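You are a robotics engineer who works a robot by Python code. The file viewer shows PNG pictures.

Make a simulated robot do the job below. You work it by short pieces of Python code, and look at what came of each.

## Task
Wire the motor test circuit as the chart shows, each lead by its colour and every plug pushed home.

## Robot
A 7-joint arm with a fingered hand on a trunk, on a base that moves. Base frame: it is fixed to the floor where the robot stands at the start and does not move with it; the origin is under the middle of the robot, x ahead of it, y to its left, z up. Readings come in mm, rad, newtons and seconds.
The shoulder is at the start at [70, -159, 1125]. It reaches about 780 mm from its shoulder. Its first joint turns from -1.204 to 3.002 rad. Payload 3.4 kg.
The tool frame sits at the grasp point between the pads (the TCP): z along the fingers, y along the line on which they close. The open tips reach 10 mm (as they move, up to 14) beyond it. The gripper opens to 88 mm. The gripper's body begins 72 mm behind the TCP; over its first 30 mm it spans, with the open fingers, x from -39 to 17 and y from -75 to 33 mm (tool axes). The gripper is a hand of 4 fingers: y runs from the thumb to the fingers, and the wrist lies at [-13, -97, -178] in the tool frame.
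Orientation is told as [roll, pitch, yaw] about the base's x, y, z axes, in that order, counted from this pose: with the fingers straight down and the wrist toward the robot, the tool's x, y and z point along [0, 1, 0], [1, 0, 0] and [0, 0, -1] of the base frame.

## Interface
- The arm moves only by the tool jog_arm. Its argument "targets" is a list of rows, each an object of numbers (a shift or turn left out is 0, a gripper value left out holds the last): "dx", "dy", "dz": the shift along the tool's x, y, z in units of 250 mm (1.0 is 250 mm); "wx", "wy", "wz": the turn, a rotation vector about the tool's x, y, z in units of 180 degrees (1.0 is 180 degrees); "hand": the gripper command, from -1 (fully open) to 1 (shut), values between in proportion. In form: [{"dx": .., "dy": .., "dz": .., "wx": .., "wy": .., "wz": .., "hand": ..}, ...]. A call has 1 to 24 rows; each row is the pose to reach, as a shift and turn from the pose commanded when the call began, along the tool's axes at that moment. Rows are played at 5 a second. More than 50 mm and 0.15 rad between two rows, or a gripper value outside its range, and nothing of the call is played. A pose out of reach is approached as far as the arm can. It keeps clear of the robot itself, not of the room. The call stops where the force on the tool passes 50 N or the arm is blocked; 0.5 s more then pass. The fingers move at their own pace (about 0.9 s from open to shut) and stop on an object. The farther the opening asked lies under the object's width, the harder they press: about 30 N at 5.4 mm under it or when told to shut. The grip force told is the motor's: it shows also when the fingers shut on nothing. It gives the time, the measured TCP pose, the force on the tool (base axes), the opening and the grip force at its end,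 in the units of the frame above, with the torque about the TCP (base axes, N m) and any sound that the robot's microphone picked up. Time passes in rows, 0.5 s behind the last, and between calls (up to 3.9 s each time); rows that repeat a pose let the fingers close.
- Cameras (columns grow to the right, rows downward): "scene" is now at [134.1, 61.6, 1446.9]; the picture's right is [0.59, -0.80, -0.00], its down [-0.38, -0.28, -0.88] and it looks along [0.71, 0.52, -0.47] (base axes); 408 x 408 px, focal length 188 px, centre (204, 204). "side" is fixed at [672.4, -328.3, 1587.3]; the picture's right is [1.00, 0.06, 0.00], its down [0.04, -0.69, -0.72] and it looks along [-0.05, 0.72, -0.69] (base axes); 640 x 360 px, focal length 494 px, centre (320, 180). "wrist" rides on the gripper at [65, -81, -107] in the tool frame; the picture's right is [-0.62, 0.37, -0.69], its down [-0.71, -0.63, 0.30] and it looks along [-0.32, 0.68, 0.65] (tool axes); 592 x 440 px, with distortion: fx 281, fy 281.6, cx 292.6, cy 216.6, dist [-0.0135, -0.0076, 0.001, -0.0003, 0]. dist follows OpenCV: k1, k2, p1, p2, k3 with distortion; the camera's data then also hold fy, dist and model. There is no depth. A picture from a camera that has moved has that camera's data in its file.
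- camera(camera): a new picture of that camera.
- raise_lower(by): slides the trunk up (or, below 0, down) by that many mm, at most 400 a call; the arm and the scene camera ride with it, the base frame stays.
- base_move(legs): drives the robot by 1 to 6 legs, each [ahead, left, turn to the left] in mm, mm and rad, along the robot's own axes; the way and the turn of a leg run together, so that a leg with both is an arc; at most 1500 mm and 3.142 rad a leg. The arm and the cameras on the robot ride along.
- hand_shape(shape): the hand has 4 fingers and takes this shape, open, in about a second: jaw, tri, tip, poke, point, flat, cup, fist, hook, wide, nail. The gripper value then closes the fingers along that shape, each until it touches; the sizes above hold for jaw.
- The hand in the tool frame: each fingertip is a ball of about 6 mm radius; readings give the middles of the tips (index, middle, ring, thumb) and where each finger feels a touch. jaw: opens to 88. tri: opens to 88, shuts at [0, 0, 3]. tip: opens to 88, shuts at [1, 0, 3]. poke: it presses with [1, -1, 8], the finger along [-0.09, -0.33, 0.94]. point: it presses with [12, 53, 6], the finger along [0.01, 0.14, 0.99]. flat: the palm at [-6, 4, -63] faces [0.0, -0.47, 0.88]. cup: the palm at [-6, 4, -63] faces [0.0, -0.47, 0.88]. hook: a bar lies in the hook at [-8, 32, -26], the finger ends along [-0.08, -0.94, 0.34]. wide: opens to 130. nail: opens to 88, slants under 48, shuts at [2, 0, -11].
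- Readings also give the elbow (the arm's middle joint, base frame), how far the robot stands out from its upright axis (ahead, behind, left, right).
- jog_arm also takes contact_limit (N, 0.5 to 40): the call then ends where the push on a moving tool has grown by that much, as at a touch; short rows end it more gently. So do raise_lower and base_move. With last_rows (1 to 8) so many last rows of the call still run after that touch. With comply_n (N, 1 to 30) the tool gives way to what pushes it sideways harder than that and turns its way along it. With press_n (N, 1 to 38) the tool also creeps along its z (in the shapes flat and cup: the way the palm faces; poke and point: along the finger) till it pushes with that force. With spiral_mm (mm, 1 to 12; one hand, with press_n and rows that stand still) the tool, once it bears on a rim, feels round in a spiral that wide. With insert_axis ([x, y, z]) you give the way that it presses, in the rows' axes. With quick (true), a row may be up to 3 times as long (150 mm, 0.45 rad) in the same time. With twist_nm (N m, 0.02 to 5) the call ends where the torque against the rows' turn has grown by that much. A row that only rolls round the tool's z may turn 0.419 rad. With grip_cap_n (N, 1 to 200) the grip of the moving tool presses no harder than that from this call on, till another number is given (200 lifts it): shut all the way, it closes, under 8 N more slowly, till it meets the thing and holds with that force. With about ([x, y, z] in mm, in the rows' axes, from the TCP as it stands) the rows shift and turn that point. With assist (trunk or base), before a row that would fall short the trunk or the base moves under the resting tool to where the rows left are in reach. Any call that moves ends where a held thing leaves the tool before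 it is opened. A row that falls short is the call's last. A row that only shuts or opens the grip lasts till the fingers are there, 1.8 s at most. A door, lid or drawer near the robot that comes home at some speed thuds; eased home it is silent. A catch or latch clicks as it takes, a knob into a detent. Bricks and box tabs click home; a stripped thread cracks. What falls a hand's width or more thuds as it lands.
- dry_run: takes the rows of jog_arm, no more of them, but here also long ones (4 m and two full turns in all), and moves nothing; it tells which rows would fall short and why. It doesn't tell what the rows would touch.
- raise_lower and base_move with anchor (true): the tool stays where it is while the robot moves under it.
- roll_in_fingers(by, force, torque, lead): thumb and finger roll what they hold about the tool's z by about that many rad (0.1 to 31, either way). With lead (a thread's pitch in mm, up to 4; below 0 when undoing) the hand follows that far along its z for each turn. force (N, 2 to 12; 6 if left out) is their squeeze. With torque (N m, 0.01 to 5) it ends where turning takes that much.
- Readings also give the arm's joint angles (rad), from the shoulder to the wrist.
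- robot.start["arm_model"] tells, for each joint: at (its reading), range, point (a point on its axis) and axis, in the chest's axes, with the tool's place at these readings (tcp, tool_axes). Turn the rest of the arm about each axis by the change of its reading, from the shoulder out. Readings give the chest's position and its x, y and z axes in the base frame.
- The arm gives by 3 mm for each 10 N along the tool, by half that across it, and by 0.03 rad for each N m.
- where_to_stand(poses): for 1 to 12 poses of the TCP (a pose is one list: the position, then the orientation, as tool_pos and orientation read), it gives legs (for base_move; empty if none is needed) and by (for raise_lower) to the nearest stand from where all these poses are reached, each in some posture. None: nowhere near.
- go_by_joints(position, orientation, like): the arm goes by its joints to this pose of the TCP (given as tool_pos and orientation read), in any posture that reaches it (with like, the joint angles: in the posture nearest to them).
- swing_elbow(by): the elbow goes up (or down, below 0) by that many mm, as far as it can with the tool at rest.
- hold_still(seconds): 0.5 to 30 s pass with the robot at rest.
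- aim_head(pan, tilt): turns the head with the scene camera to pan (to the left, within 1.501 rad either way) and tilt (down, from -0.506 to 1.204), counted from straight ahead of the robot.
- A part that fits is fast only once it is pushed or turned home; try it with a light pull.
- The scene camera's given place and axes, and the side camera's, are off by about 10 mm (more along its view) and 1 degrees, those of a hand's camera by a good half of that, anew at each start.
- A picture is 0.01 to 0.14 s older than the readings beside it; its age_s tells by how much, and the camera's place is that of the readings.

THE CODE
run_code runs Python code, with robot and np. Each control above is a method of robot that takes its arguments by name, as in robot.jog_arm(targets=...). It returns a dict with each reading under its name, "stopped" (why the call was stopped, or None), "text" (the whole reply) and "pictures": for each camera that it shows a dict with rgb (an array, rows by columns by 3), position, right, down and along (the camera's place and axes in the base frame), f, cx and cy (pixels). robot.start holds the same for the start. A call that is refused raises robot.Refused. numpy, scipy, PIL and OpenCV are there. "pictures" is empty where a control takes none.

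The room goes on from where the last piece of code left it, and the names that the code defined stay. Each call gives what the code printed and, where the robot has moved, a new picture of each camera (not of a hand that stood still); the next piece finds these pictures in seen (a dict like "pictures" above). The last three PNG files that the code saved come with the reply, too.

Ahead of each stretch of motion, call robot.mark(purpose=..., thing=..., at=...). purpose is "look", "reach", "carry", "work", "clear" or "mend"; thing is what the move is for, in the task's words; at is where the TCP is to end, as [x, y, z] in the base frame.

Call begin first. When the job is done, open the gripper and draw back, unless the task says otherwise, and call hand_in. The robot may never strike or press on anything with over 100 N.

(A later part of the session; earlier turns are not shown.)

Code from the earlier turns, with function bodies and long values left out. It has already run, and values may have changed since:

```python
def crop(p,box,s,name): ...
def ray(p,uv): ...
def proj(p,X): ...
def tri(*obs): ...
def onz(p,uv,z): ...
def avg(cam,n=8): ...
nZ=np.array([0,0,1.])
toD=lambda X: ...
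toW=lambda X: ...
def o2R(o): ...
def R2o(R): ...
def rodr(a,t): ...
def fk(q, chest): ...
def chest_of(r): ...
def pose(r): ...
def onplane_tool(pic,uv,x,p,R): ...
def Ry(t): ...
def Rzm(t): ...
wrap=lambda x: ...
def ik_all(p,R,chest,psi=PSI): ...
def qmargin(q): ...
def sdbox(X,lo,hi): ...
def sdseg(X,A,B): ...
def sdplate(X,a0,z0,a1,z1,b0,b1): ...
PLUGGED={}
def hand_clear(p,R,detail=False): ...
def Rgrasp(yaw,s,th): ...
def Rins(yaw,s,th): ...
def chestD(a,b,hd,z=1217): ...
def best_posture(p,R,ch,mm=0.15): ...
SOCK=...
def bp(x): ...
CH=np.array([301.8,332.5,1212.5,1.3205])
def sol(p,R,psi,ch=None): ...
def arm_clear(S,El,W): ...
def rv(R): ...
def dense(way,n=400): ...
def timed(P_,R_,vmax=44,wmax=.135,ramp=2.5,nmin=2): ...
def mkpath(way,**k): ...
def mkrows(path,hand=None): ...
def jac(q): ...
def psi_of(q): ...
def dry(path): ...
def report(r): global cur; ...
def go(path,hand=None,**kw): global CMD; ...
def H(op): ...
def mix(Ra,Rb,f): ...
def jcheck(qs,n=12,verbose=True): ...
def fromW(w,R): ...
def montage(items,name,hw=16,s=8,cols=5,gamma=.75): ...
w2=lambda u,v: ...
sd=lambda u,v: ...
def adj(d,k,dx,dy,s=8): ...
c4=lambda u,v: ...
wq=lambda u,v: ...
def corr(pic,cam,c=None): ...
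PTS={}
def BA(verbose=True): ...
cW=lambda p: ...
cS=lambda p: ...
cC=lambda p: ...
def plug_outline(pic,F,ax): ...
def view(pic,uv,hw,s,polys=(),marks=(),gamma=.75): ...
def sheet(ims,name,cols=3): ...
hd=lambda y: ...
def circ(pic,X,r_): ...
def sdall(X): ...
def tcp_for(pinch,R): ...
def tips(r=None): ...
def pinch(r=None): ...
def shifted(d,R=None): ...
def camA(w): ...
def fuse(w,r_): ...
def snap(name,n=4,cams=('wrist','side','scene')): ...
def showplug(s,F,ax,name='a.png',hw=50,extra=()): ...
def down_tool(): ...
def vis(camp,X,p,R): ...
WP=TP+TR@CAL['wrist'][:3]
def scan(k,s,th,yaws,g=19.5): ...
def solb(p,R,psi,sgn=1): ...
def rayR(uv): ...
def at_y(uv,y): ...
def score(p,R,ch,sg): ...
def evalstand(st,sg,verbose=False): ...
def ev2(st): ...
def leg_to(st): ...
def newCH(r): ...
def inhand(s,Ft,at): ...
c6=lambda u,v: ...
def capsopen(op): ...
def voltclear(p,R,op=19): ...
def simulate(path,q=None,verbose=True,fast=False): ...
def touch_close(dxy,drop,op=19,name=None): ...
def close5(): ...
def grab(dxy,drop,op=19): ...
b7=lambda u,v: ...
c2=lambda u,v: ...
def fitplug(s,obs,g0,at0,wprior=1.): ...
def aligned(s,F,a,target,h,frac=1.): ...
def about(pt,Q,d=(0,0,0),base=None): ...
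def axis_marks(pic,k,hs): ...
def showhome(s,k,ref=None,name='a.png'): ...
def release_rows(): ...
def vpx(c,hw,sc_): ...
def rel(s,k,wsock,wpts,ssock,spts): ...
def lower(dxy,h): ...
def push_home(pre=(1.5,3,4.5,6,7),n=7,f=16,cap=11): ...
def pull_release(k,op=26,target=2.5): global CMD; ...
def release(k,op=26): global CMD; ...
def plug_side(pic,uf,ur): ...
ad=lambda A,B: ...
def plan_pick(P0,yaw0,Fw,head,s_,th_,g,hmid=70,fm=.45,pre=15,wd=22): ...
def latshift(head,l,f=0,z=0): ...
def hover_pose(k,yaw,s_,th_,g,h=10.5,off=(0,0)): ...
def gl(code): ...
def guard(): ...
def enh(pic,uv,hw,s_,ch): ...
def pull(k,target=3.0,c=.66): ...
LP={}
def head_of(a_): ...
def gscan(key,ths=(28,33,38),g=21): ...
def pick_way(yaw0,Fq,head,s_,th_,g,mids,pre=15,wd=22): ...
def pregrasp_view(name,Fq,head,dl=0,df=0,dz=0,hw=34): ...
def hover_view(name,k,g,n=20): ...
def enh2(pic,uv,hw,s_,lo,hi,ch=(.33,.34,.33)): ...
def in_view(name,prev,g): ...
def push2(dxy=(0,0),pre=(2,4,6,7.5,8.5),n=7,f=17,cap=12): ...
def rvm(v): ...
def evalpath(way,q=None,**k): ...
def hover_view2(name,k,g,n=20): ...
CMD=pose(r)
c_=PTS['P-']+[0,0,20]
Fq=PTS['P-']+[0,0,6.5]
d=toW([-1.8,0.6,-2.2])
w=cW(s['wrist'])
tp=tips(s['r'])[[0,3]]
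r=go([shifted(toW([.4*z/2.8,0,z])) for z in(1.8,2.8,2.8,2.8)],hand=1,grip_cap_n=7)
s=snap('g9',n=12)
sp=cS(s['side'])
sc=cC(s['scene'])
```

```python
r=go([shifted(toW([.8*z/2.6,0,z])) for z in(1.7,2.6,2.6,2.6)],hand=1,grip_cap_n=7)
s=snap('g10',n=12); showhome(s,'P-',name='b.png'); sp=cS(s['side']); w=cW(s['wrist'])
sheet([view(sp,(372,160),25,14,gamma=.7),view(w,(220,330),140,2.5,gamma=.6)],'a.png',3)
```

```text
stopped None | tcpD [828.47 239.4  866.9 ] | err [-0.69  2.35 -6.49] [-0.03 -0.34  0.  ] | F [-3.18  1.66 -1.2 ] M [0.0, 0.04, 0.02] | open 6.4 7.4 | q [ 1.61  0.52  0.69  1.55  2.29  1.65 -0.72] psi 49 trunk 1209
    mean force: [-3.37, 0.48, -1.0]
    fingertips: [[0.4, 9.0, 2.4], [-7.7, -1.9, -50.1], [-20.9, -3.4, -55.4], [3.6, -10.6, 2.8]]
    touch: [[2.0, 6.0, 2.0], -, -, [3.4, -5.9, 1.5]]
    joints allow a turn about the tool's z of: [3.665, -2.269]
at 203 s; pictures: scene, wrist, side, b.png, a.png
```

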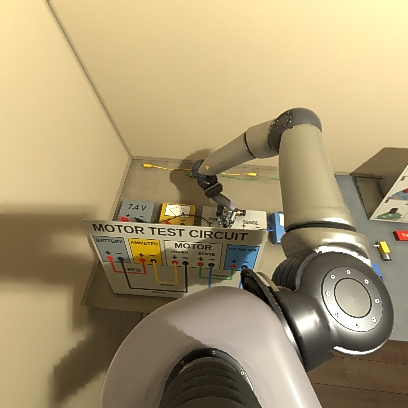

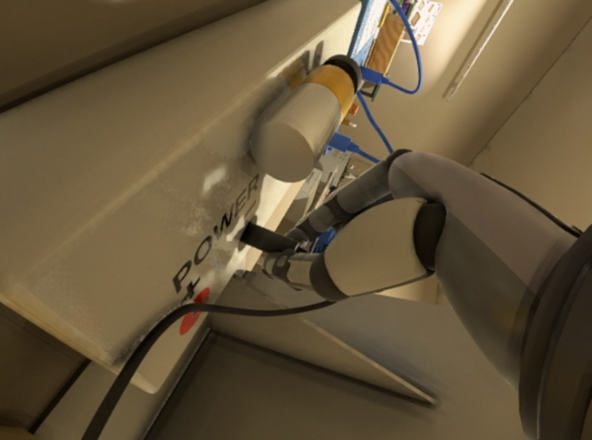

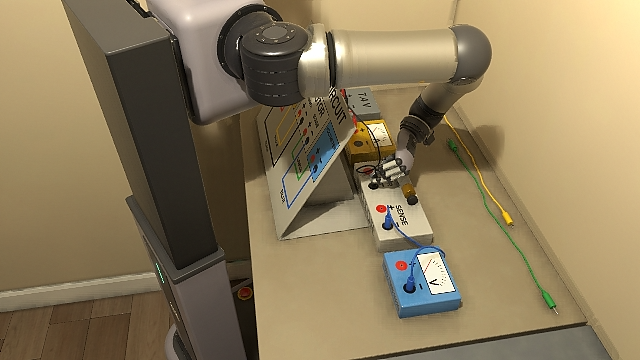

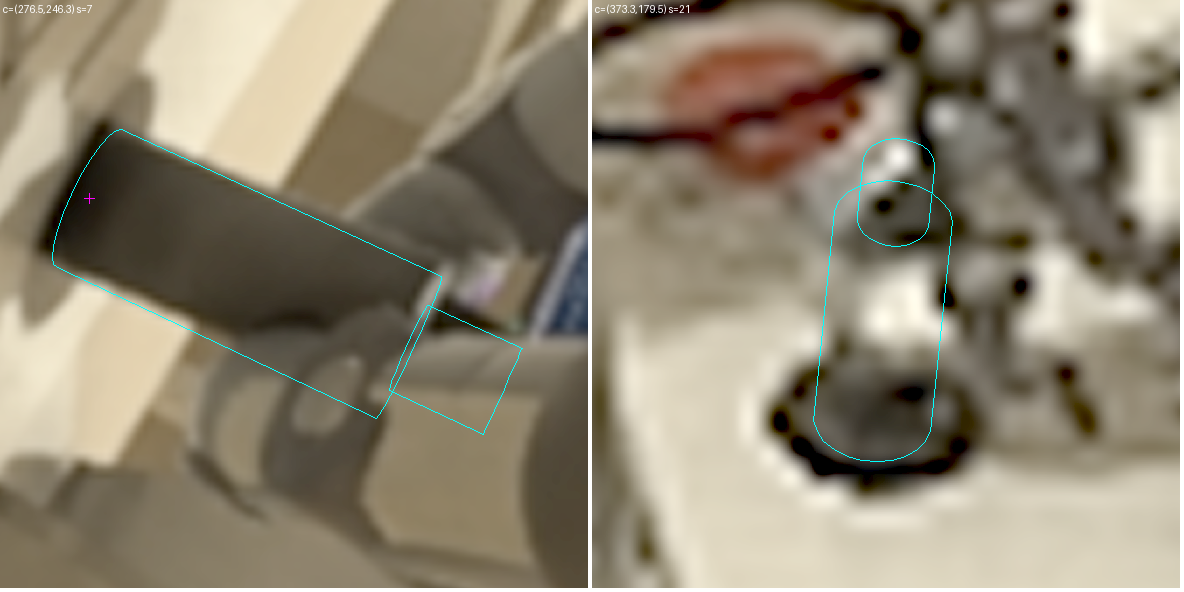

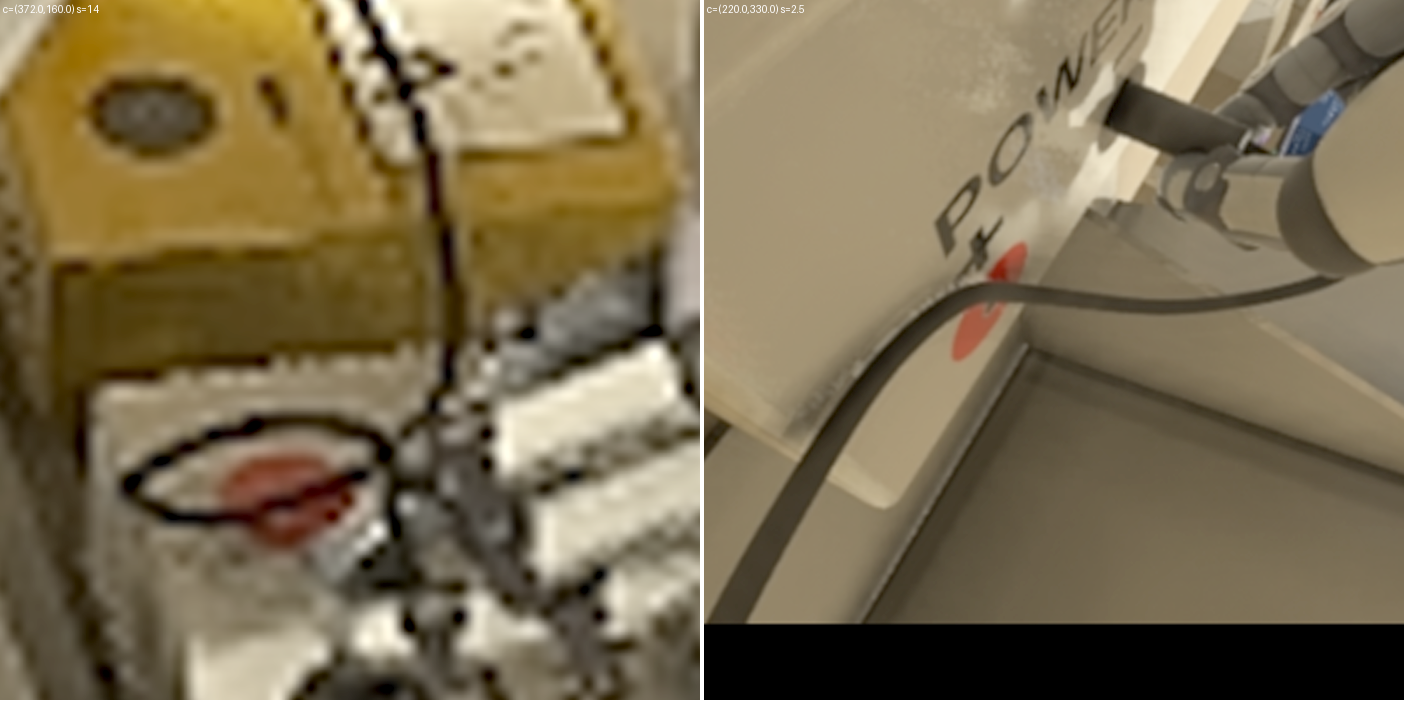

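```python
guard(); PLUGGED['P-']=SOCK['P-']
from scipy.interpolate import splprep,splev
def curve(pts,n=300):
    t,_=splprep(np.array(pts,float).T,s=0,k=min(3,len(pts)-1)); return np.array(splev(np.linspace(0,1,n),t)).T
def trace(pa_,ua,pb_,ub,nn=14):
    cb=curve(ub); out=[]
    for uv in curve(ua,nn):
        rs=[tri((pa_,uv),(pb_,q_)) for q_ in cb]; e_=np.array([x[1].sum() for x in rs])
        loc=[i for i in range(len(e_)) if e_[i]<2.5 and e_[i]==e_[max(0,i-8):i+9].min()]
        print(np.round(uv),[(tuple(np.round(toD(rs[i][0])).astype(int).tolist()),i) for i in loc])
sv=lambda x,y:(347+x/14,135+y/14); wv=lambda x,y:(80+(x-704)/2.5,190+y/2.5)
us=[sv(*x) for x in[(360,0),(410,95),(440,200),(455,310),(445,390),(405,445),(345,480),(270,508),(190,518),(135,495),(150,468),(220,435),(300,420),(365,432),(392,470),(395,540)]]
uw=[wv(*x) for x in[(730,615),(770,530),(820,445),(870,375),(930,315),(980,293),(1030,294),(1100,302),(1180,306),(1260,297),(1335,278)]]
trace(w,uw,sp,us)
```

```text
[ 90. 436.] [((869, 332, 847), 70)]
[100. 414.] [((869, 328, 846), 76)]
[111. 393.] [((868, 324, 845), 82)]
[124. 372.] [((867, 318, 844), 89)]
[137. 353.] [((865, 313, 843), 96), ((812, 310, 824), 203), ((838, 311, 833), 249)]
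[152. 334.] [((862, 306, 842), 105), ((816, 301, 825), 189), ((846, 305, 836), 265)]
[169. 317.] [((857, 299, 842), 115), ((826, 293, 831), 171), ((848, 297, 839), 273)]
[190. 307.] [((852, 292, 845), 122), ((834, 287, 839), 153), ((847, 291, 843), 276)]
[214. 308.] [((854, 289, 853), 113), ((818, 279, 845), 176), ((843, 286, 850), 272)]
[238. 311.] [((854, 286, 861), 105), ((807, 271, 854), 189), ((838, 281, 859), 265)]
[262. 312.] [((853, 282, 869), 99), ((798, 264, 865), 199), ((830, 274, 868), 256)]
[286. 311.] [((852, 277, 877), 94), ((797, 257, 877), 207), ((817, 264, 877), 241)]
[309. 307.] [((849, 270, 885), 92), ((799, 249, 889), 217)]
[332. 301.] [((846, 262, 894), 91), ((797, 237, 901), 220)]
at 203 s; pictures: none, as the robot has not moved
```

```python
r=release('P-')
s=snap('g11',n=8); sp=cS(s['side']); w=cW(s['wrist'])
sheet([view(sp,(372,160),25,12,gamma=.7),view(w,(220,300),120,2.5,gamma=.6)],'a.png',3)
Rs_=Rins(175,1,42)
def thumb_at(X,R,op): return (toW(X)-R@np.array([0.3,-(op/2+6),2.8]),R)
pa,Ra=CMD
way=[(pa+toW([21,2,3]),mix(Ra,Rs_,.5)),thumb_at([851,272,849],Rs_,8),thumb_at([838,295,847.2],Rs_,8),thumb_at([827,318,847.2],Rs_,8)]
path=mkpath(way,vmax=12,wmax=.06,ramp=1.5); o=simulate(path); dry(path)
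for p,R in path: print(np.round(toD(p+R@np.array([0.3,-10,2.8])),1),hand_clear(p,R,True))
```

```text
stopped None | tcpD [831.03 238.52 866.2 ] | err [ 1.87  1.47 -6.19] [-0.03 -0.34  0.  ] | F [ 0.36 -0.2  -0.6 ] M [0.01, 0.02, 0.0] | open 25.5 0.1 | q [ 1.62  0.52  0.69  1.55  2.29  1.66 -0.72] psi 49 trunk 1209
    mean force: [-0.56, -0.28, -0.39]
    fingertips: [[0.2, 20.1, 3.1], [-6.5, -3.2, -43.0], [-20.8, -6.0, -49.1], [1.6, -19.6, 2.3]]
    joints allow a turn about the tool's z of: [4.014, -2.269]
0 [835. 239. 867.] [ 1.62  0.52  0.68  1.54  2.29  1.66 -0.72] psi49 h7 a76 e0 (-68, 112)
2 [852. 242. 868.] [ 1.65  0.51  0.68  1.51  2.27  1.66 -0.71] psi48 h13 a79 e0 (-72, 112)
4 [852. 257. 853.] [ 1.61  0.46  0.69  1.47  2.27  1.62 -0.67] psi49 h1 a75 e0 (-68, 104)
6 [845. 277. 850.] [ 1.59  0.41  0.71  1.46  2.29  1.61 -0.64] psi50 h4 a72 e0 (-64, 100)
8 [834. 295. 849.] [ 1.58  0.36  0.74  1.44  2.32  1.61 -0.6 ] psi51 h9 a70 e0 (-59, 100)
10 [828. 308. 849.] [ 1.57  0.33  0.75  1.43  2.33  1.61 -0.58] psi52 h9 a69 e0 (-56, 96)
rows 11 min hand 1 min arm 69 qm 0.34 maxerr 0.2
dry: every row is in reach
[833.3 248.7 865.2] {'boxes': (26, 8), 'motor': (20, 7), 'plugP-': (7, 2)}
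[843.2 249.1 866.8] {'boxes': (28, 8), 'motor': (15, 7), 'plugP-': (16, 2)}
[850.9 251.8 866.4] {'boxes': (28, 8), 'motor': (13, 7), 'plugP-': (22, 2)}
[851.  259.2 858.3] {'boxes': (20, 8), 'motor': (7, 7), 'plugP-': (20, 2)}
[851.  267.4 851.1] {'boxes': (13, 8), 'motor': (1, 7), 'plugP-': (15, 1)}
[849.5 277.6 848.3] {'boxes': (11, 8), 'motor': (1, 7), 'plugP-': (12, 1)}
[843.6 286.7 847.5] {'boxes': (10, 8), 'motor': (4, 7), 'plugP-': (10, 1)}
[837.6 295.8 847.2] {'boxes': (9, 8), 'motor': (11, 7), 'plugP-': (12, 1)}
[832.7 305.6 847.2] {'boxes': (9, 8), 'motor': (20, 7), 'plugP-': (16, 3)}
[828.5 314.7 847.2] {'boxes': (9, 8), 'motor': (28, 6), 'plugP-': (23, 3)}
[827.  318.  847.2] {'boxes': (9, 8), 'motor': (31, 6), 'plugP-': (25, 3)}
at 204 s; pictures: scene, wrist, side, a.png
```

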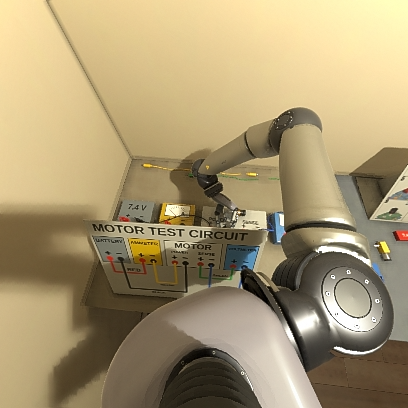

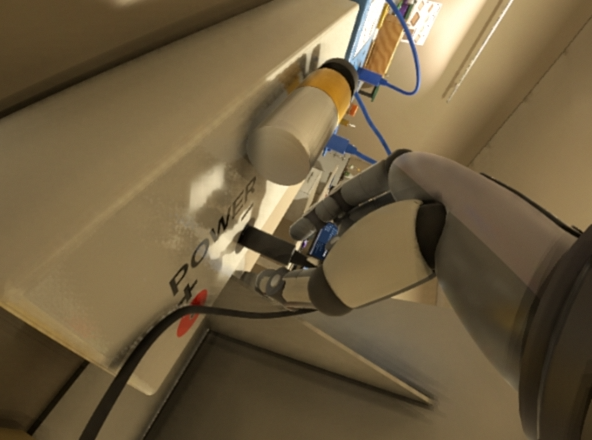

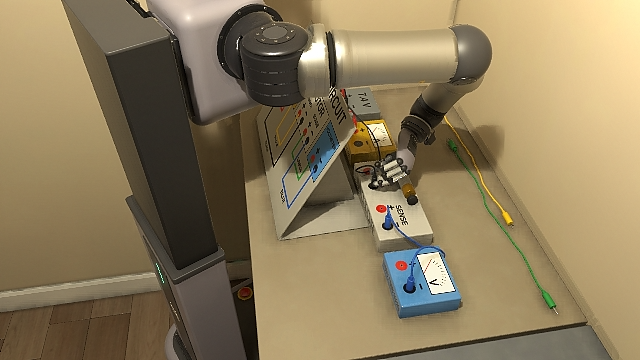

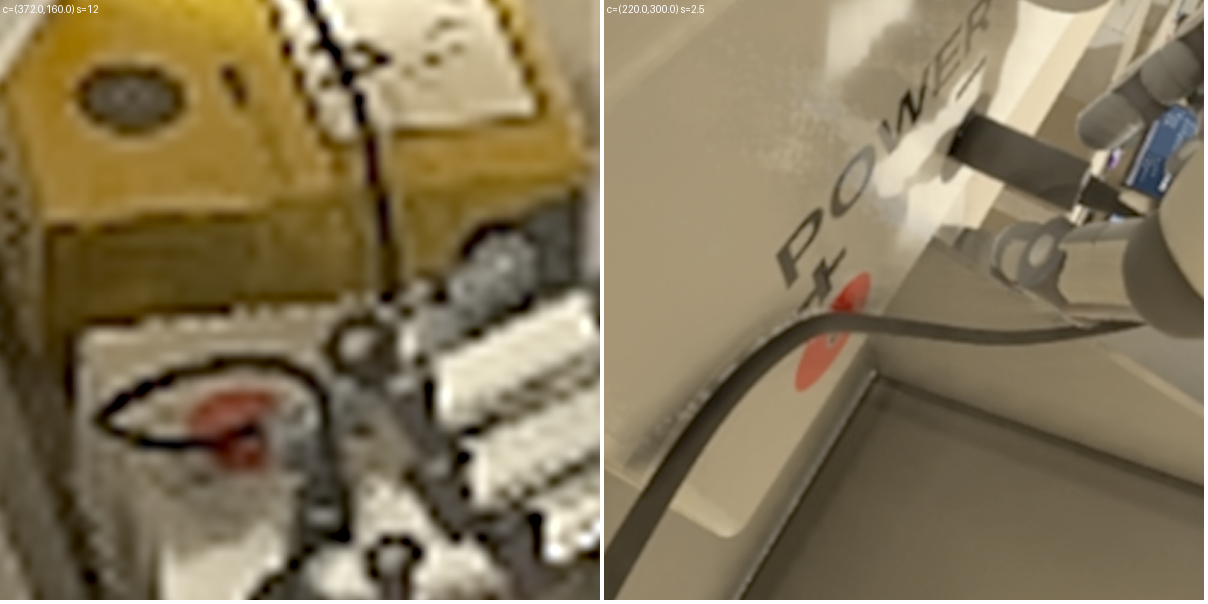

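```python
out=[]
for yw in(175,185,195):
  for th_ in(35,42,50):
    for ro in(0,10,20):
        Rr=rvm(hd(yw)*np.radians(-ro))@Rins(yw,1,th_)
        if (Rr@np.array([0,-1.,0]))[2]>1e-6: Rr=rvm(hd(yw)*np.radians(ro))@Rins(yw,1,th_)
        c=[hand_clear(*thumb_at(X,Rr,3),True) for X in([847,264,858],[843,274,848],[836,292,847.2])]
        out.append((min(x.get('motor',(50,))[0] for x in c),min(x.get('plugP-',(50,))[0] for x in c),min(x.get('boxes',(50,))[0] for x in c),min(x.get('desk',(50,))[0] for x in c),ad(Rr,CMD[1]),yw,th_,ro))
for x in sorted(out,key=lambda x:x[4]): 
    if x[0]>=6: print(x)
```

```text
(9, 11, 9, 44, 12, 175, 42, 10)
(10, 1, 12, 50, 15, 175, 50, 0)
(14, 7, 11, 50, 18, 175, 50, 10)
(8, 17, 4, 12, 20, 175, 35, 20)
(13, 14, 6, 28, 21, 175, 42, 20)
(10, 11, 11, 50, 21, 185, 50, 10)
(6, 22, 4, 12, 22, 185, 35, 20)
(11, 20, 6, 28, 24, 185, 42, 20)
(18, 12, 7, 50, 25, 175, 50, 20)
(16, 16, 7, 50, 28, 185, 50, 20)
(8, 27, 4, 12, 28, 195, 35, 20)
(9, 14, 11, 50, 28, 195, 50, 10)
(12, 23, 6, 28, 30, 195, 42, 20)
(16, 19, 7, 50, 33, 195, 50, 20)
at 204 s; pictures: none, as the robot has not moved
```

```python
yw=175; Rr=rvm(hd(yw)*np.radians(-11))@Rins(yw,1,44)
if (Rr@np.array([0,-1.,0]))[2]>0: Rr=rvm(hd(yw)*np.radians(11))@Rins(yw,1,44)
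pa,Ra=CMD
way=[(pa+toW([19,3,1]),mix(Ra,Rr,.6)),thumb_at([848,264,858],Rr,3),thumb_at([843,275,848],Rr,3),thumb_at([836,293,847.0],Rr,3),thumb_at([825,317,847.0],Rr,3)]
path=mkpath(way,vmax=11,wmax=.06,ramp=1.5); o=simulate(path,verbose=False); dry(path)
for p,R in path: print(np.round(toD(p+R@np.array([0.3,-7.5,2.8])),1),hand_clear(p,R,True))
robot.mark(purpose='work',thing='black lead, brush it off the motor POWER + socket',at=[round(x) for x in way[-1][0]])
hs=[H(26),H(26),H(14)]+[H(3)]*(len(path)-3)
r=go(path,hand=hs,grip_cap_n=5); print(toD(tips())[[0,3]])
s=snap('g12',n=8); sp=cS(s['side']); w=cW(s['wrist'])
sheet([view(sp,(372,160),30,10,gamma=.7),view(w,(250,280),120,2.5,gamma=.6)],'a.png',3)
```

```text
dry: every row is in reach
[833.1 246.2 864.5] {'boxes': (25, 8), 'motor': (19, 7), 'plugP-': (7, 2)}
[842.4 246.8 864.7] {'boxes': (27, 8), 'motor': (16, 7), 'plugP-': (15, 2)}
[848.2 248.2 864.5] {'boxes': (27, 9), 'motor': (16, 7), 'plugP-': (19, 2)}
[848.7 251.4 863.5] {'boxes': (26, 9), 'motor': (18, 7), 'plugP-': (19, 2)}
[848.3 260.3 859.8] {'boxes': (22, 9), 'motor': (17, 7), 'plugP-': (19, 2)}
[846.5 268.3 853.6] {'boxes': (16, 9), 'motor': (13, 7), 'plugP-': (14, 1)}
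[842.6 275.9 847.9] {'boxes': (10, 9), 'motor': (11, 7), 'plugP-': (11, 1)}
[838.9 285.7 847.2] {'boxes': (9, 9), 'motor': (14, 7), 'plugP-': (12, 3)}
[835.  295.5 847. ] {'boxes': (9, 9), 'motor': (21, 7), 'plugP-': (16, 3)}
[830.7 305.1 847. ] {'boxes': (9, 9), 'motor': (29, 7), 'plugP-': (22, 3)}
[826.5 313.8 847. ] {'boxes': (9, 9), 'motor': (38, 7), 'plugP-': (29, 3)}
[825. 317. 847.] {'boxes': (9, 9), 'motor': (41, 7), 'plugP-': (32, 3)}
stopped None | tcpD [825.11 311.08 852.3 ] | err [-1.09  1.16  1.75] [-0.05  0.13 -0.24] | F [-0.12 -0.07  0.5 ] M [0.0, -0.03, -0.01] | open 3.3 0.1 | q [ 1.53  0.22  0.73  1.32  2.37  1.74 -0.47] psi 50 trunk 1209
    fingertips: [[1.5, 8.2, 3.3], [-6.8, -2.9, -40.0], [-21.0, -5.9, -46.4], [-0.4, -8.3, 2.5]]
    joints allow a turn about the tool's z of: [3.84, -2.618]
[[822.98 302.55 850.57]
 [823.75 319.11 849.29]]
at 207 s; pictures: scene, wrist, side, a.png
```

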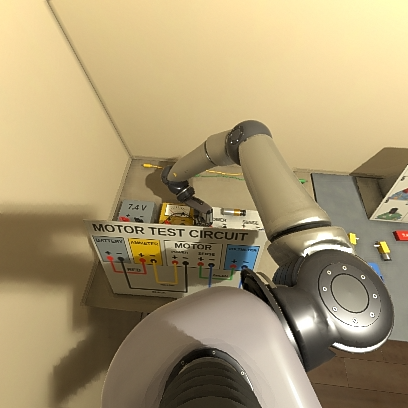

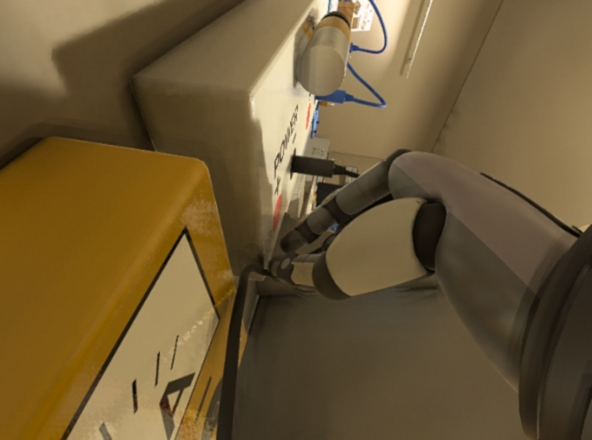

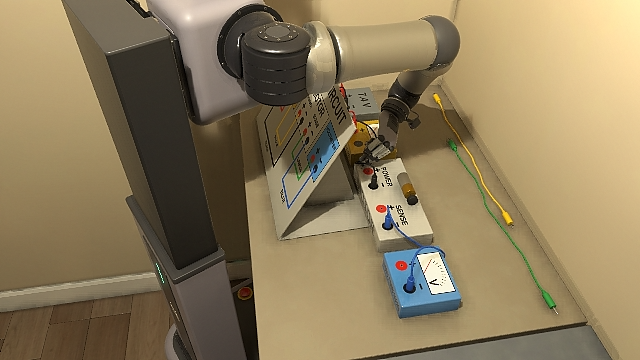

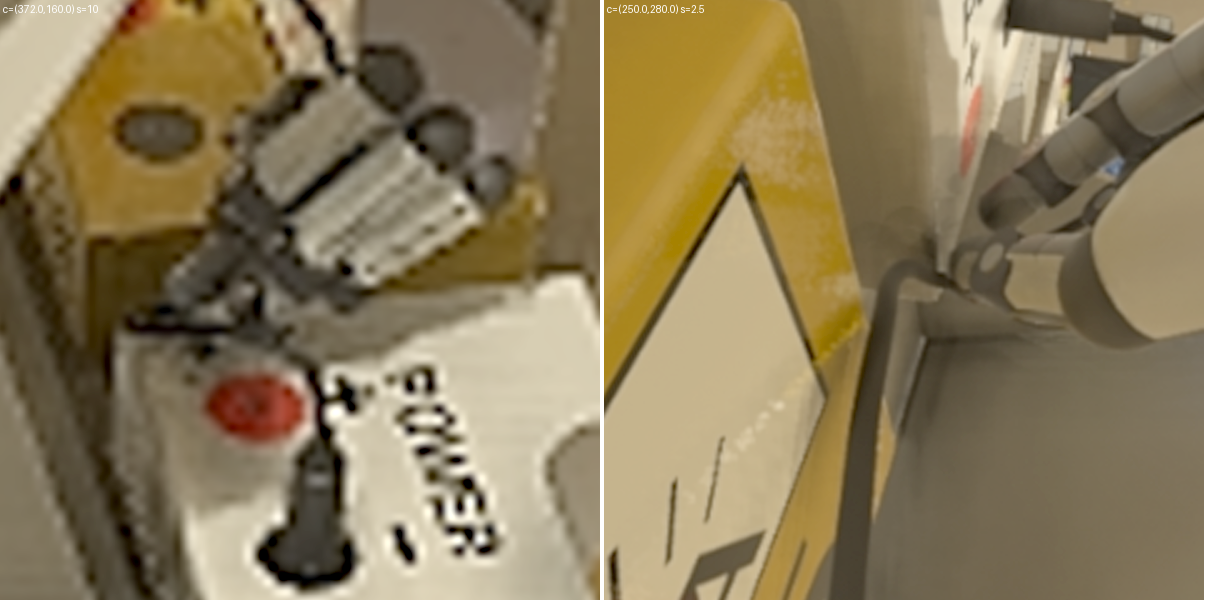

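```python
guard()
def scan2(k,s_,ths,yaws,g=14):
    for th_ in ths:
        for yw in yaws:
            R=Rins(yw,s_,th_); p=tcp_for(PTS[k]+[0,0,g],R); pl=PLUGGED.pop(k,None); hc=hand_clear(p,R,True); x=best_posture(p,R,CH)
            if min(v[0] for v in hc.values())<0 or x is None: continue
            print(k,s_,th_,yw,{a_:b_[0] for a_,b_ in hc.items() if b_[0]<25},bp(x))
scan2('S+',1,(35,42),range(140,220,10)); scan2('S+',-1,(33,42),range(130,230,10))
scan2('V+',-1,(33,),range(130,230,10)); scan2('V+',1,(35,),range(130,230,10))
gscan('gL',(35,42))
```

```text
S+ 1 35 160 {'boxes': 14, 'motor': 8, 'plugS-': 1} c93 psi-24 d437 rng(-36, 72)
S+ 1 35 170 {'boxes': 14, 'motor': 10, 'plugS-': 6} c86 psi-32 d434 rng(-32, 68)
S+ 1 35 180 {'boxes': 14, 'motor': 11, 'plugS-': 12} c80 psi-24 d429 rng(-24, 64)
S+ 1 35 190 {'boxes': 14, 'motor': 13, 'plugS-': 19, 'plugP-': 22} c77 psi-16 d422 rng(-16, 64)
S+ 1 35 200 {'boxes': 12, 'motor': 10, 'plugS-': 24, 'plugP-': 14} c79 psi-12 d412 rng(-12, 59)
S+ 1 35 210 {'boxes': 9, 'motor': 6, 'plugP-': 7} c81 psi16 d401 rng(-4, 59)
S+ 1 42 150 {'boxes': 16, 'motor': 12, 'plugS-': 0} c100 psi-20 d419 rng(-40, 80)
S+ 1 42 160 {'boxes': 16, 'motor': 13, 'plugS-': 1} c97 psi-32 d418 rng(-32, 76)
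S+ 1 42 170 {'boxes': 16, 'motor': 16, 'plugS-': 5} c91 psi-28 d414 rng(-28, 72)
S+ 1 42 180 {'boxes': 16, 'motor': 19, 'plugS-': 10} c87 psi-20 d408 rng(-20, 72)
S+ 1 42 190 {'boxes': 16, 'motor': 20, 'plugS-': 16, 'plugP-': 21} c85 psi-16 d400 rng(-16, 68)
S+ 1 42 200 {'boxes': 16, 'motor': 15, 'plugS-': 20, 'plugP-': 13} c87 psi8 d391 rng(-8, 68)
S+ 1 42 210 {'boxes': 16, 'motor': 11, 'plugS-': 24, 'plugP-': 7} c82 psi48 d379 rng(-4, 64)
S+ -1 42 190 {'boxes': 9, 'motor': 0, 'plugS-': 20, 'plugP-': 23} c99 psi4 d431 rng(-68, 88)
S+ -1 42 200 {'boxes': 9, 'motor': 4, 'plugP-': 17} c96 psi0 d437 rng(-59, 92)
S+ -1 42 210 {'boxes': 9, 'motor': 9, 'plugP-': 13} c95 psi-4 d440 rng(-52, 100)
S+ -1 42 220 {'boxes': 9, 'motor': 10, 'plugP-': 10} c95 psi-8 d442 rng(-44, 100)
V+ -1 33 150 {'boxes': 2, 'plugV-': 0} c79 psi-40 d482 rng(-56, 108)
V+ -1 33 160 {'boxes': 2, 'plugV-': 8} c74 psi-40 d488 rng(-56, 100)
V+ -1 33 170 {'boxes': 2, 'plugV-': 13} c74 psi-36 d491 rng(-59, 92)
V+ -1 33 180 {'boxes': 2, 'plugV-': 18} c79 psi-28 d492 rng(-64, 59)
V+ -1 33 190 {'boxes': 2, 'plugV-': 23} c88 psi-12 d490 rng(-68, 68)
V+ -1 33 200 {'boxes': 2} c86 psi-12 d486 rng(-76, 72)
V+ -1 33 210 {'boxes': 2} c83 psi-12 d479 rng(-80, 68)
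V+ -1 33 220 {'boxes': 2} c86 psi-8 d470 rng(-80, 68)
V+ 1 35 150 {'boxes': 15, 'plugV-': 0} c99 psi-4 d447 rng(-84, 59)
V+ 1 35 160 {'boxes': 15, 'plugV-': 3} c103 psi16 d437 rng(-84, 56)
V+ 1 35 170 {'boxes': 15, 'plugV-': 8} c98 psi-8 d424 rng(-72, 56)
V+ 1 35 180 {'boxes': 15, 'plugV-': 14} c83 psi-40 d410 rng(-59, 56)
V+ 1 35 190 {'boxes': 15, 'plugV-': 20} c68 psi-48 d394 rng(-48, 56)
V+ 1 35 200 {'boxes': 12, 'motor': 4} c59 psi-44 d376 rng(-44, 56)
gL 1 35 {'desk': (11, 1), 'wall': (37, 3)} c65 psi-28 d440 rng(-28, 116) cam [981. 352. 935.]
gL 1 42 {'desk': (7, 1), 'wall': (37, 3)} c53 psi-24 d446 rng(-32, 116) cam [981. 336. 932.]
gL -1 35 {'desk': (13, 8), 'wall': (-66, 20)} None cam [1159.  248.  863.]
gL -1 42 {'desk': (11, 8), 'wall': (-66, 20)} None cam [1159.  242.  849.]
at 207 s; pictures: none, as the robot has not moved
```

```python
Fk,ak=LP['gL']; hk=head_of(ak)
R=Rgrasp(hk,1,37); p=tcp_for(Fk-hd(hk)*19.5+[0,0,1.2],R); pa,Ra=CMD
way=[(pa+toW([8,-2,24]),Ra),(toW([905,322,905]),mix(Ra,R,.3)),(toW([1015,350,895]),mix(Ra,R,.8)),(p+[0,0,45],mix(Ra,R,.98)),(p+[0,0,15],R)]
path=mkpath(way); o=simulate(path); dry(path)
ok=min(x[3] for x in o)>25 and min(x[2] for x in o[1:])>15
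t_=robot.dry_run(targets=mkrows(path))['text']
if ok and 'every row is in reach' in t_:
    robot.mark(purpose='reach',thing='green plug',at=[round(x) for x in way[-1][0]])
    n=len(path); r=go(path,hand=[H(3)]*3+[H(21)]*(n-3))
    s=snap('h1',n=16); pregrasp_view('h1',Fk,hk,hw=40); sp=cS(s['side']); sheet([view(sp,(372,160),40,8,gamma=.7)],'b.png')
```

```text
0 [828. 309. 859.] [ 1.55  0.23  0.73  1.33  2.38  1.75 -0.47] psi49 h17 a66 e0 (-52, 96)
4 [884. 317. 902.] [ 1.8   0.28  0.74  1.55  2.16  1.62 -0.59] psi48 h63 a97 e0 (-80, 108)
8 [930. 328. 904.] [ 1.96  0.38  0.71  1.82  1.77  1.3  -0.62] psi48 h74 a111 e0 (-88, 116)
12 [985. 342. 900.] [ 2.03  0.53  0.59  1.99  1.19  0.96 -0.55] psi46 h88 a108 e0 (-88, 124)
16 [1053.  359.  879.] [ 1.84  0.75  0.6   1.86  0.36  0.63 -0.4 ] psi51 h54 a99 e0 (-80, 128)
19 [1070.  363.  825.] [ 1.49  0.81  0.82  1.63 -0.14  0.49 -0.23] psi57 h25 a72 e0 (-68, 128)
rows 20 min hand 17 min arm 66 qm 0.24 maxerr 0.3
dry: every row is in reach
stopped None | tcpD [1068.53  362.03  826.8 ] | err [-1.78 -1.42  2.24] [-0.22  0.06 -0.23] | F [ 0.53 -0.35  0.2 ] M [0.02, 0.01, 0.0] | open 19.3 0.1 | q [ 1.5   0.81  0.81  1.65 -0.13  0.5  -0.23] psi 57 trunk 1209
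    fingertips: [[0.2, 15.7, 4.4], [-7.2, -3.0, -38.8], [-21.0, -5.9, -46.4], [-0.7, -17.7, 2.9]]
    joints allow a turn about the tool's z of: [2.618, -0.349]
pinch rel: along -20.8 left 2.7 up 17.3
at 212 s; pictures: scene, wrist, side, a.png, b.png
```

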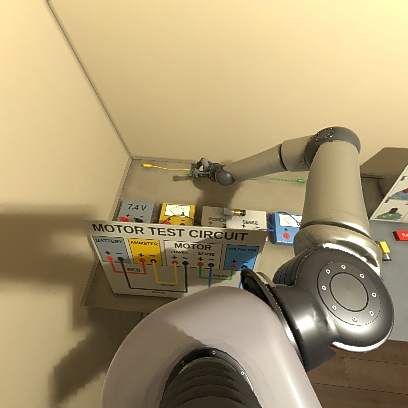

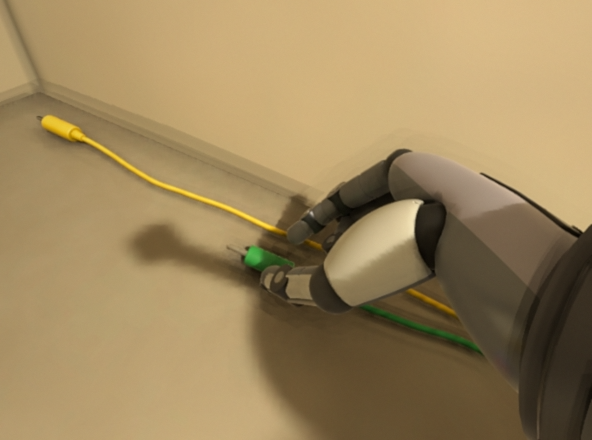

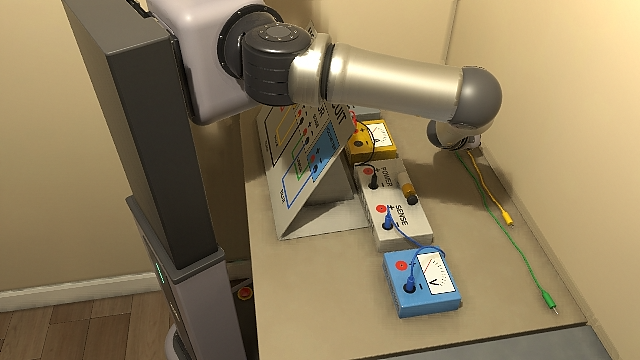

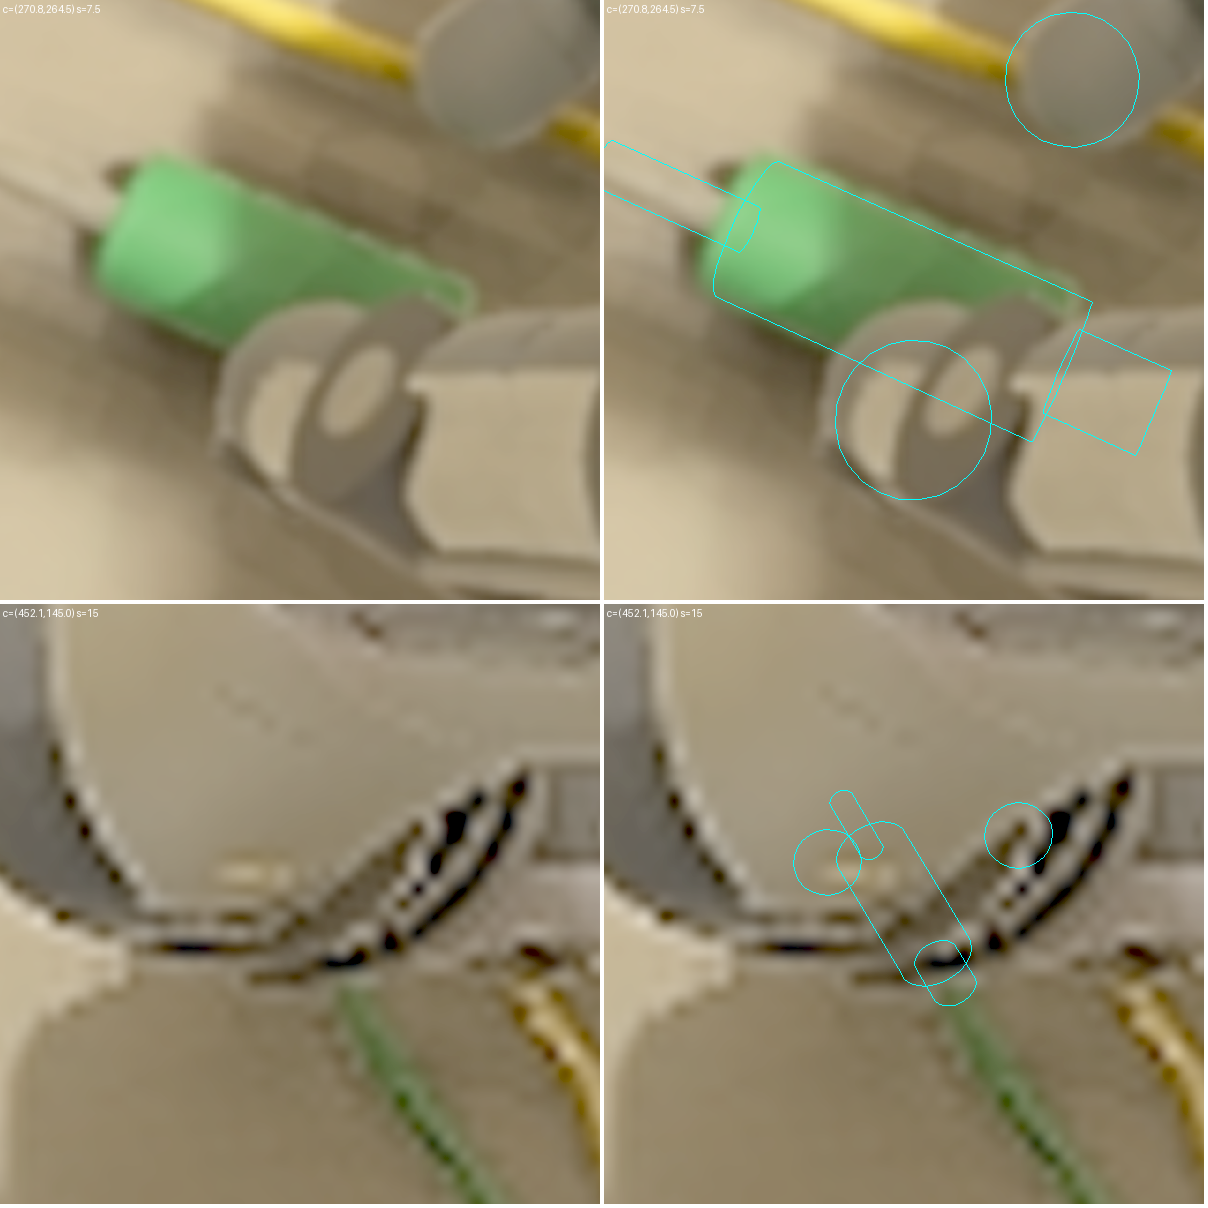

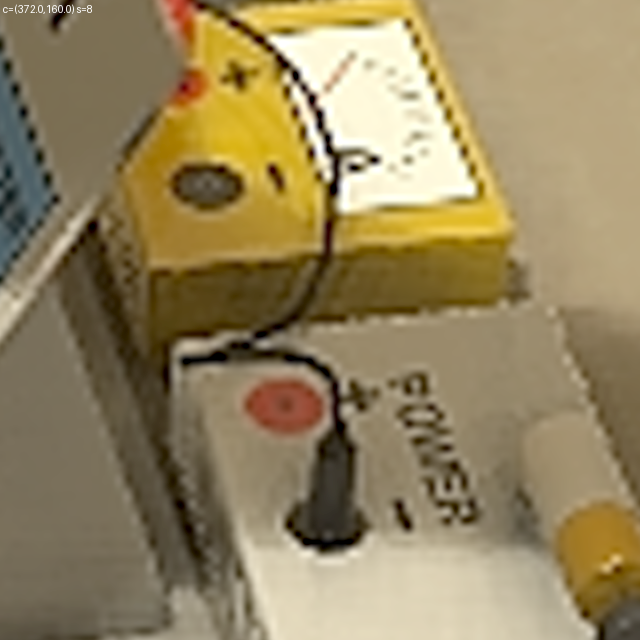

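```python
d=toD(latshift(hk,-2.0,1.8))
robot.mark(purpose='reach',thing='green plug',at=[round(x) for x in CMD[0]+toW([d[0],d[1],-15])])
r=grab(d[:2],15,op=21)
th=np.radians(37); Ft=np.array([0.3,0,3.2]); at=np.array([np.cos(th),0,np.sin(th)])
s=snap('h2',n=12); w=cW(s['wrist']); F,ax=inhand(s,Ft+19.5*at,at); print(toD(F),toD(ax),toD(Fk)); showplug(s,F,ax,hw=55)
```

```text
stopped None | tcpD [1071.63  364.01  809.4 ] | err [0. 0. 0.] [0. 0. 0.] | F [0.73 0.43 2.8 ] M [0.02, -0.01, 0.0] | open 5.7 4.7 | q [ 1.43  0.79  0.84  1.58 -0.18  0.49 -0.19] psi 57 trunk 1209
    mean force: [-0.21, -0.23, 3.66]
    fingertips: [[1.1, 8.9, 3.7], [-7.2, -3.2, -43.0], [-21.7, -5.7, -50.3], [0.8, -11.0, 3.1]]
    touch: [[-0.5, 6.5, 4.7], -, -, [-0.4, -7.2, 4.7]]
    joints allow a turn about the tool's z of: [2.443, -0.349]
[[1080.57  367.    807.1 ]
 [1060.66  366.66  807.43]]
[1072.46  386.43  807.08] [0.01 1.   0.  ] [1070.48  384.88  806.3 ]
at 214 s; pictures: scene, wrist, side, a.png
```

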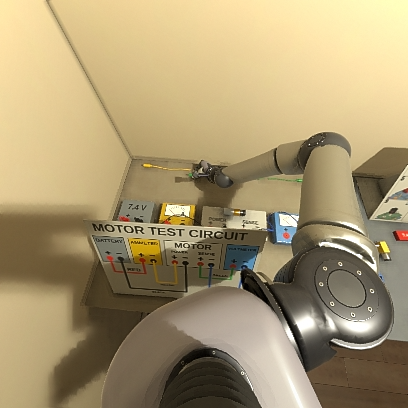

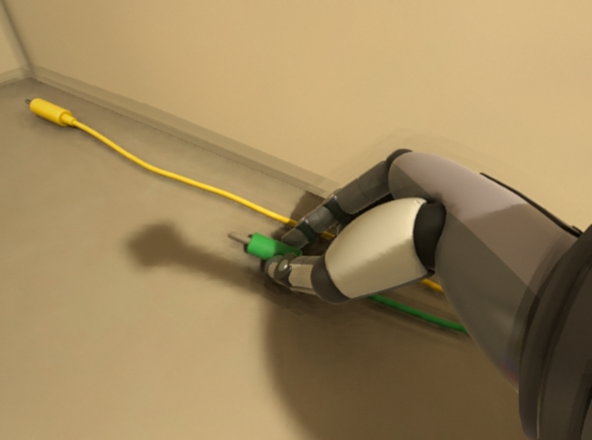

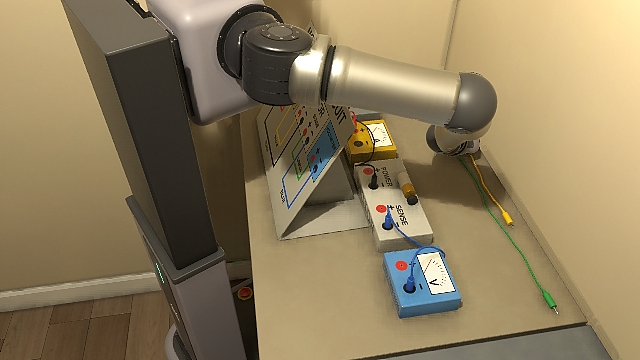

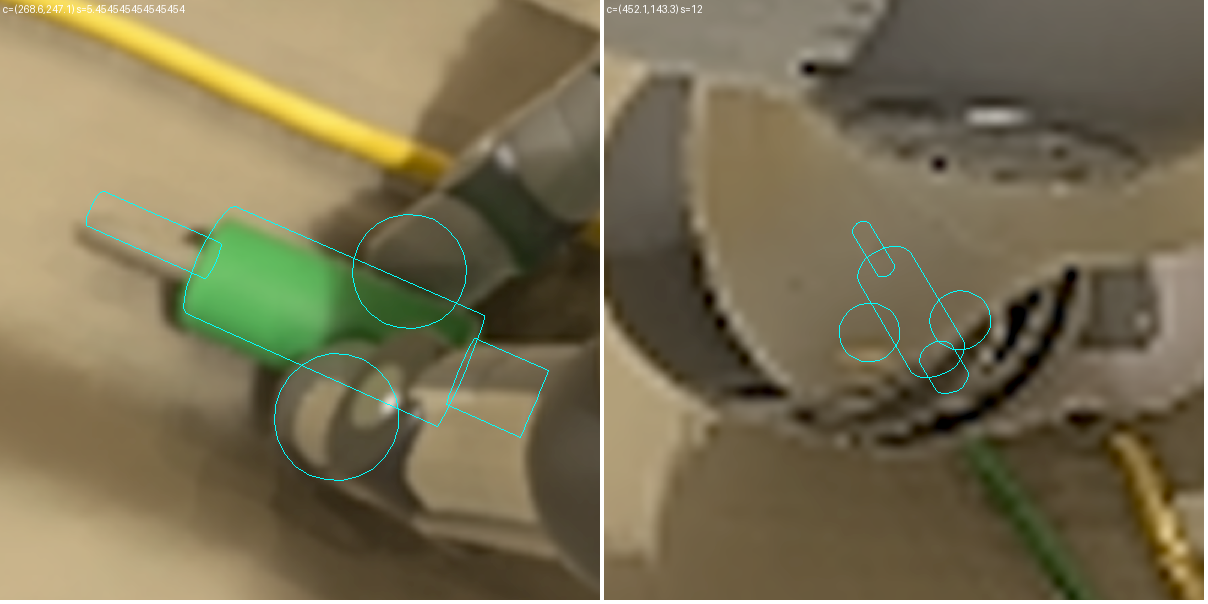

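```python
guard()
yw=188
pH,RH=hover_pose('S+',yw,1,37,20,h=11,off=(0,-0.8))
pa,Ra=CMD
way=[(pa+[0,0,25],Ra),(toW([1045,320,893]),mix(Ra,RH,.25)),(toW([985,235,922]),mix(Ra,RH,.65)),(toW([885,180,922]),mix(Ra,RH,.97)),(pH+toW([7,1,9]),RH),(pH,RH)]
path=mkpath(way,vmax=40,wmax=.125); o=simulate(path); dry(path)
for p,R in path[::2]: print(np.round(toD(p+R@(Ft+33.5*at))),np.round(toD(p+R@WP)),hand_clear(p,R,True))
def okpath(path,o,ac=25,hc=12):
    t_=robot.dry_run(targets=mkrows(path[:24]))['text']; return min(x[3] for x in o)>ac and min(x[2] for x in o[1:])>hc and 'every row is in reach' in t_ and min(qmargin(x[0]) for x in o)>.12
if okpath(path,o):
    robot.mark(purpose='carry',thing='green plug to motor SENSE + socket',at=[round(x) for x in pH])
    r=go(path,hand=1,grip_cap_n=5); s,w,sp=hover_view2('h3','S+',20)
```

```text
0 [1072.  364.  817.] [ 1.46  0.8   0.83  1.61 -0.16  0.49 -0.2 ] psi57 h18 a67 e0 (-68, 128)
4 [1052.  331.  885.] [ 2.02  0.63  0.42  1.87  0.73  0.56 -0.52] psi40 h51 a112 e0 (-84, 128)
8 [1024.  285.  910.] [ 2.19  0.43  0.32  1.83  1.66  0.75 -1.02] psi30 h67 a114 e0 (-96, 128)
12 [982. 232. 922.] [ 2.14  0.41  0.34  1.71  2.03  1.18 -1.18] psi30 h90 a92 e0 (-96, 128)
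16 [915. 191. 922.] [ 2.02  0.37  0.3   1.63  2.27  1.49 -1.13] psi26 h65 a88 e0 (-88, 124)
20 [829. 171. 887.] [ 1.91  0.36  0.27  1.8   2.33  1.41 -0.95] psi25 h23 a105 e0 (-72, 128)
rows 21 min hand 18 min arm 67 qm 0.48 maxerr 0.3
dry: every row is in reach
[1072.  400.  815.] [982. 349. 942.] {'desk': (18, 1), 'wall': (36, 3)}
[1068.  389.  859.] [984. 355. 995.] {'wall': (41, 7)}
[1058.  365.  874.] [ 991.  363. 1024.] {}
[1048.  341.  881.] [1004.  370. 1036.] {}
[1033.  311.  888.] [1016.  368. 1040.] {}
[1013.  277.  892.] [1025.  357. 1034.] {}
[989. 247. 891.] [1031.  344. 1016.] {}
[959. 221. 888.] [1029.  328.  990.] {}
[916. 194. 886.] [1013.  304.  960.] {}
[849. 174. 872.] [962. 280. 924.] {}
[827. 170. 851.] [940. 276. 902.] {'motor': (39, 7), 'plugS-': (23, 8), 'plugP-': (31, 9)}
stopped None | tcpD [827.07 171.23 885.7 ] | err [-1.91  0.72 -0.92] [-0.33 -0.11  0.24] | F [-0.51 -0.38 -0.1 ] M [-0.01, -0.01, 0.0] | open 5.9 2.7 | q [ 1.91  0.35  0.28  1.8   2.33  1.41 -0.94] psi 25 trunk 1209
    fingertips: [[1.1, 8.9, 3.7], [-6.7, -3.0, -44.9], [-21.6, -5.8, -52.1], [0.8, -11.0, 3.1]]
    touch: [[0.0, 5.9, 4.3], -, -, [0.5, -6.3, 3.9]]
    joints allow a turn about the tool's z of: [4.363, -2.094]
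apex [825.26 170.7  849.96] sock [826.95 171.02 840.19] w [215.39 221.71] [230.6 230.2] s [380.86 207.96] [380.52 204.91]
at 219 s; pictures: scene, wrist, side, a.png
```

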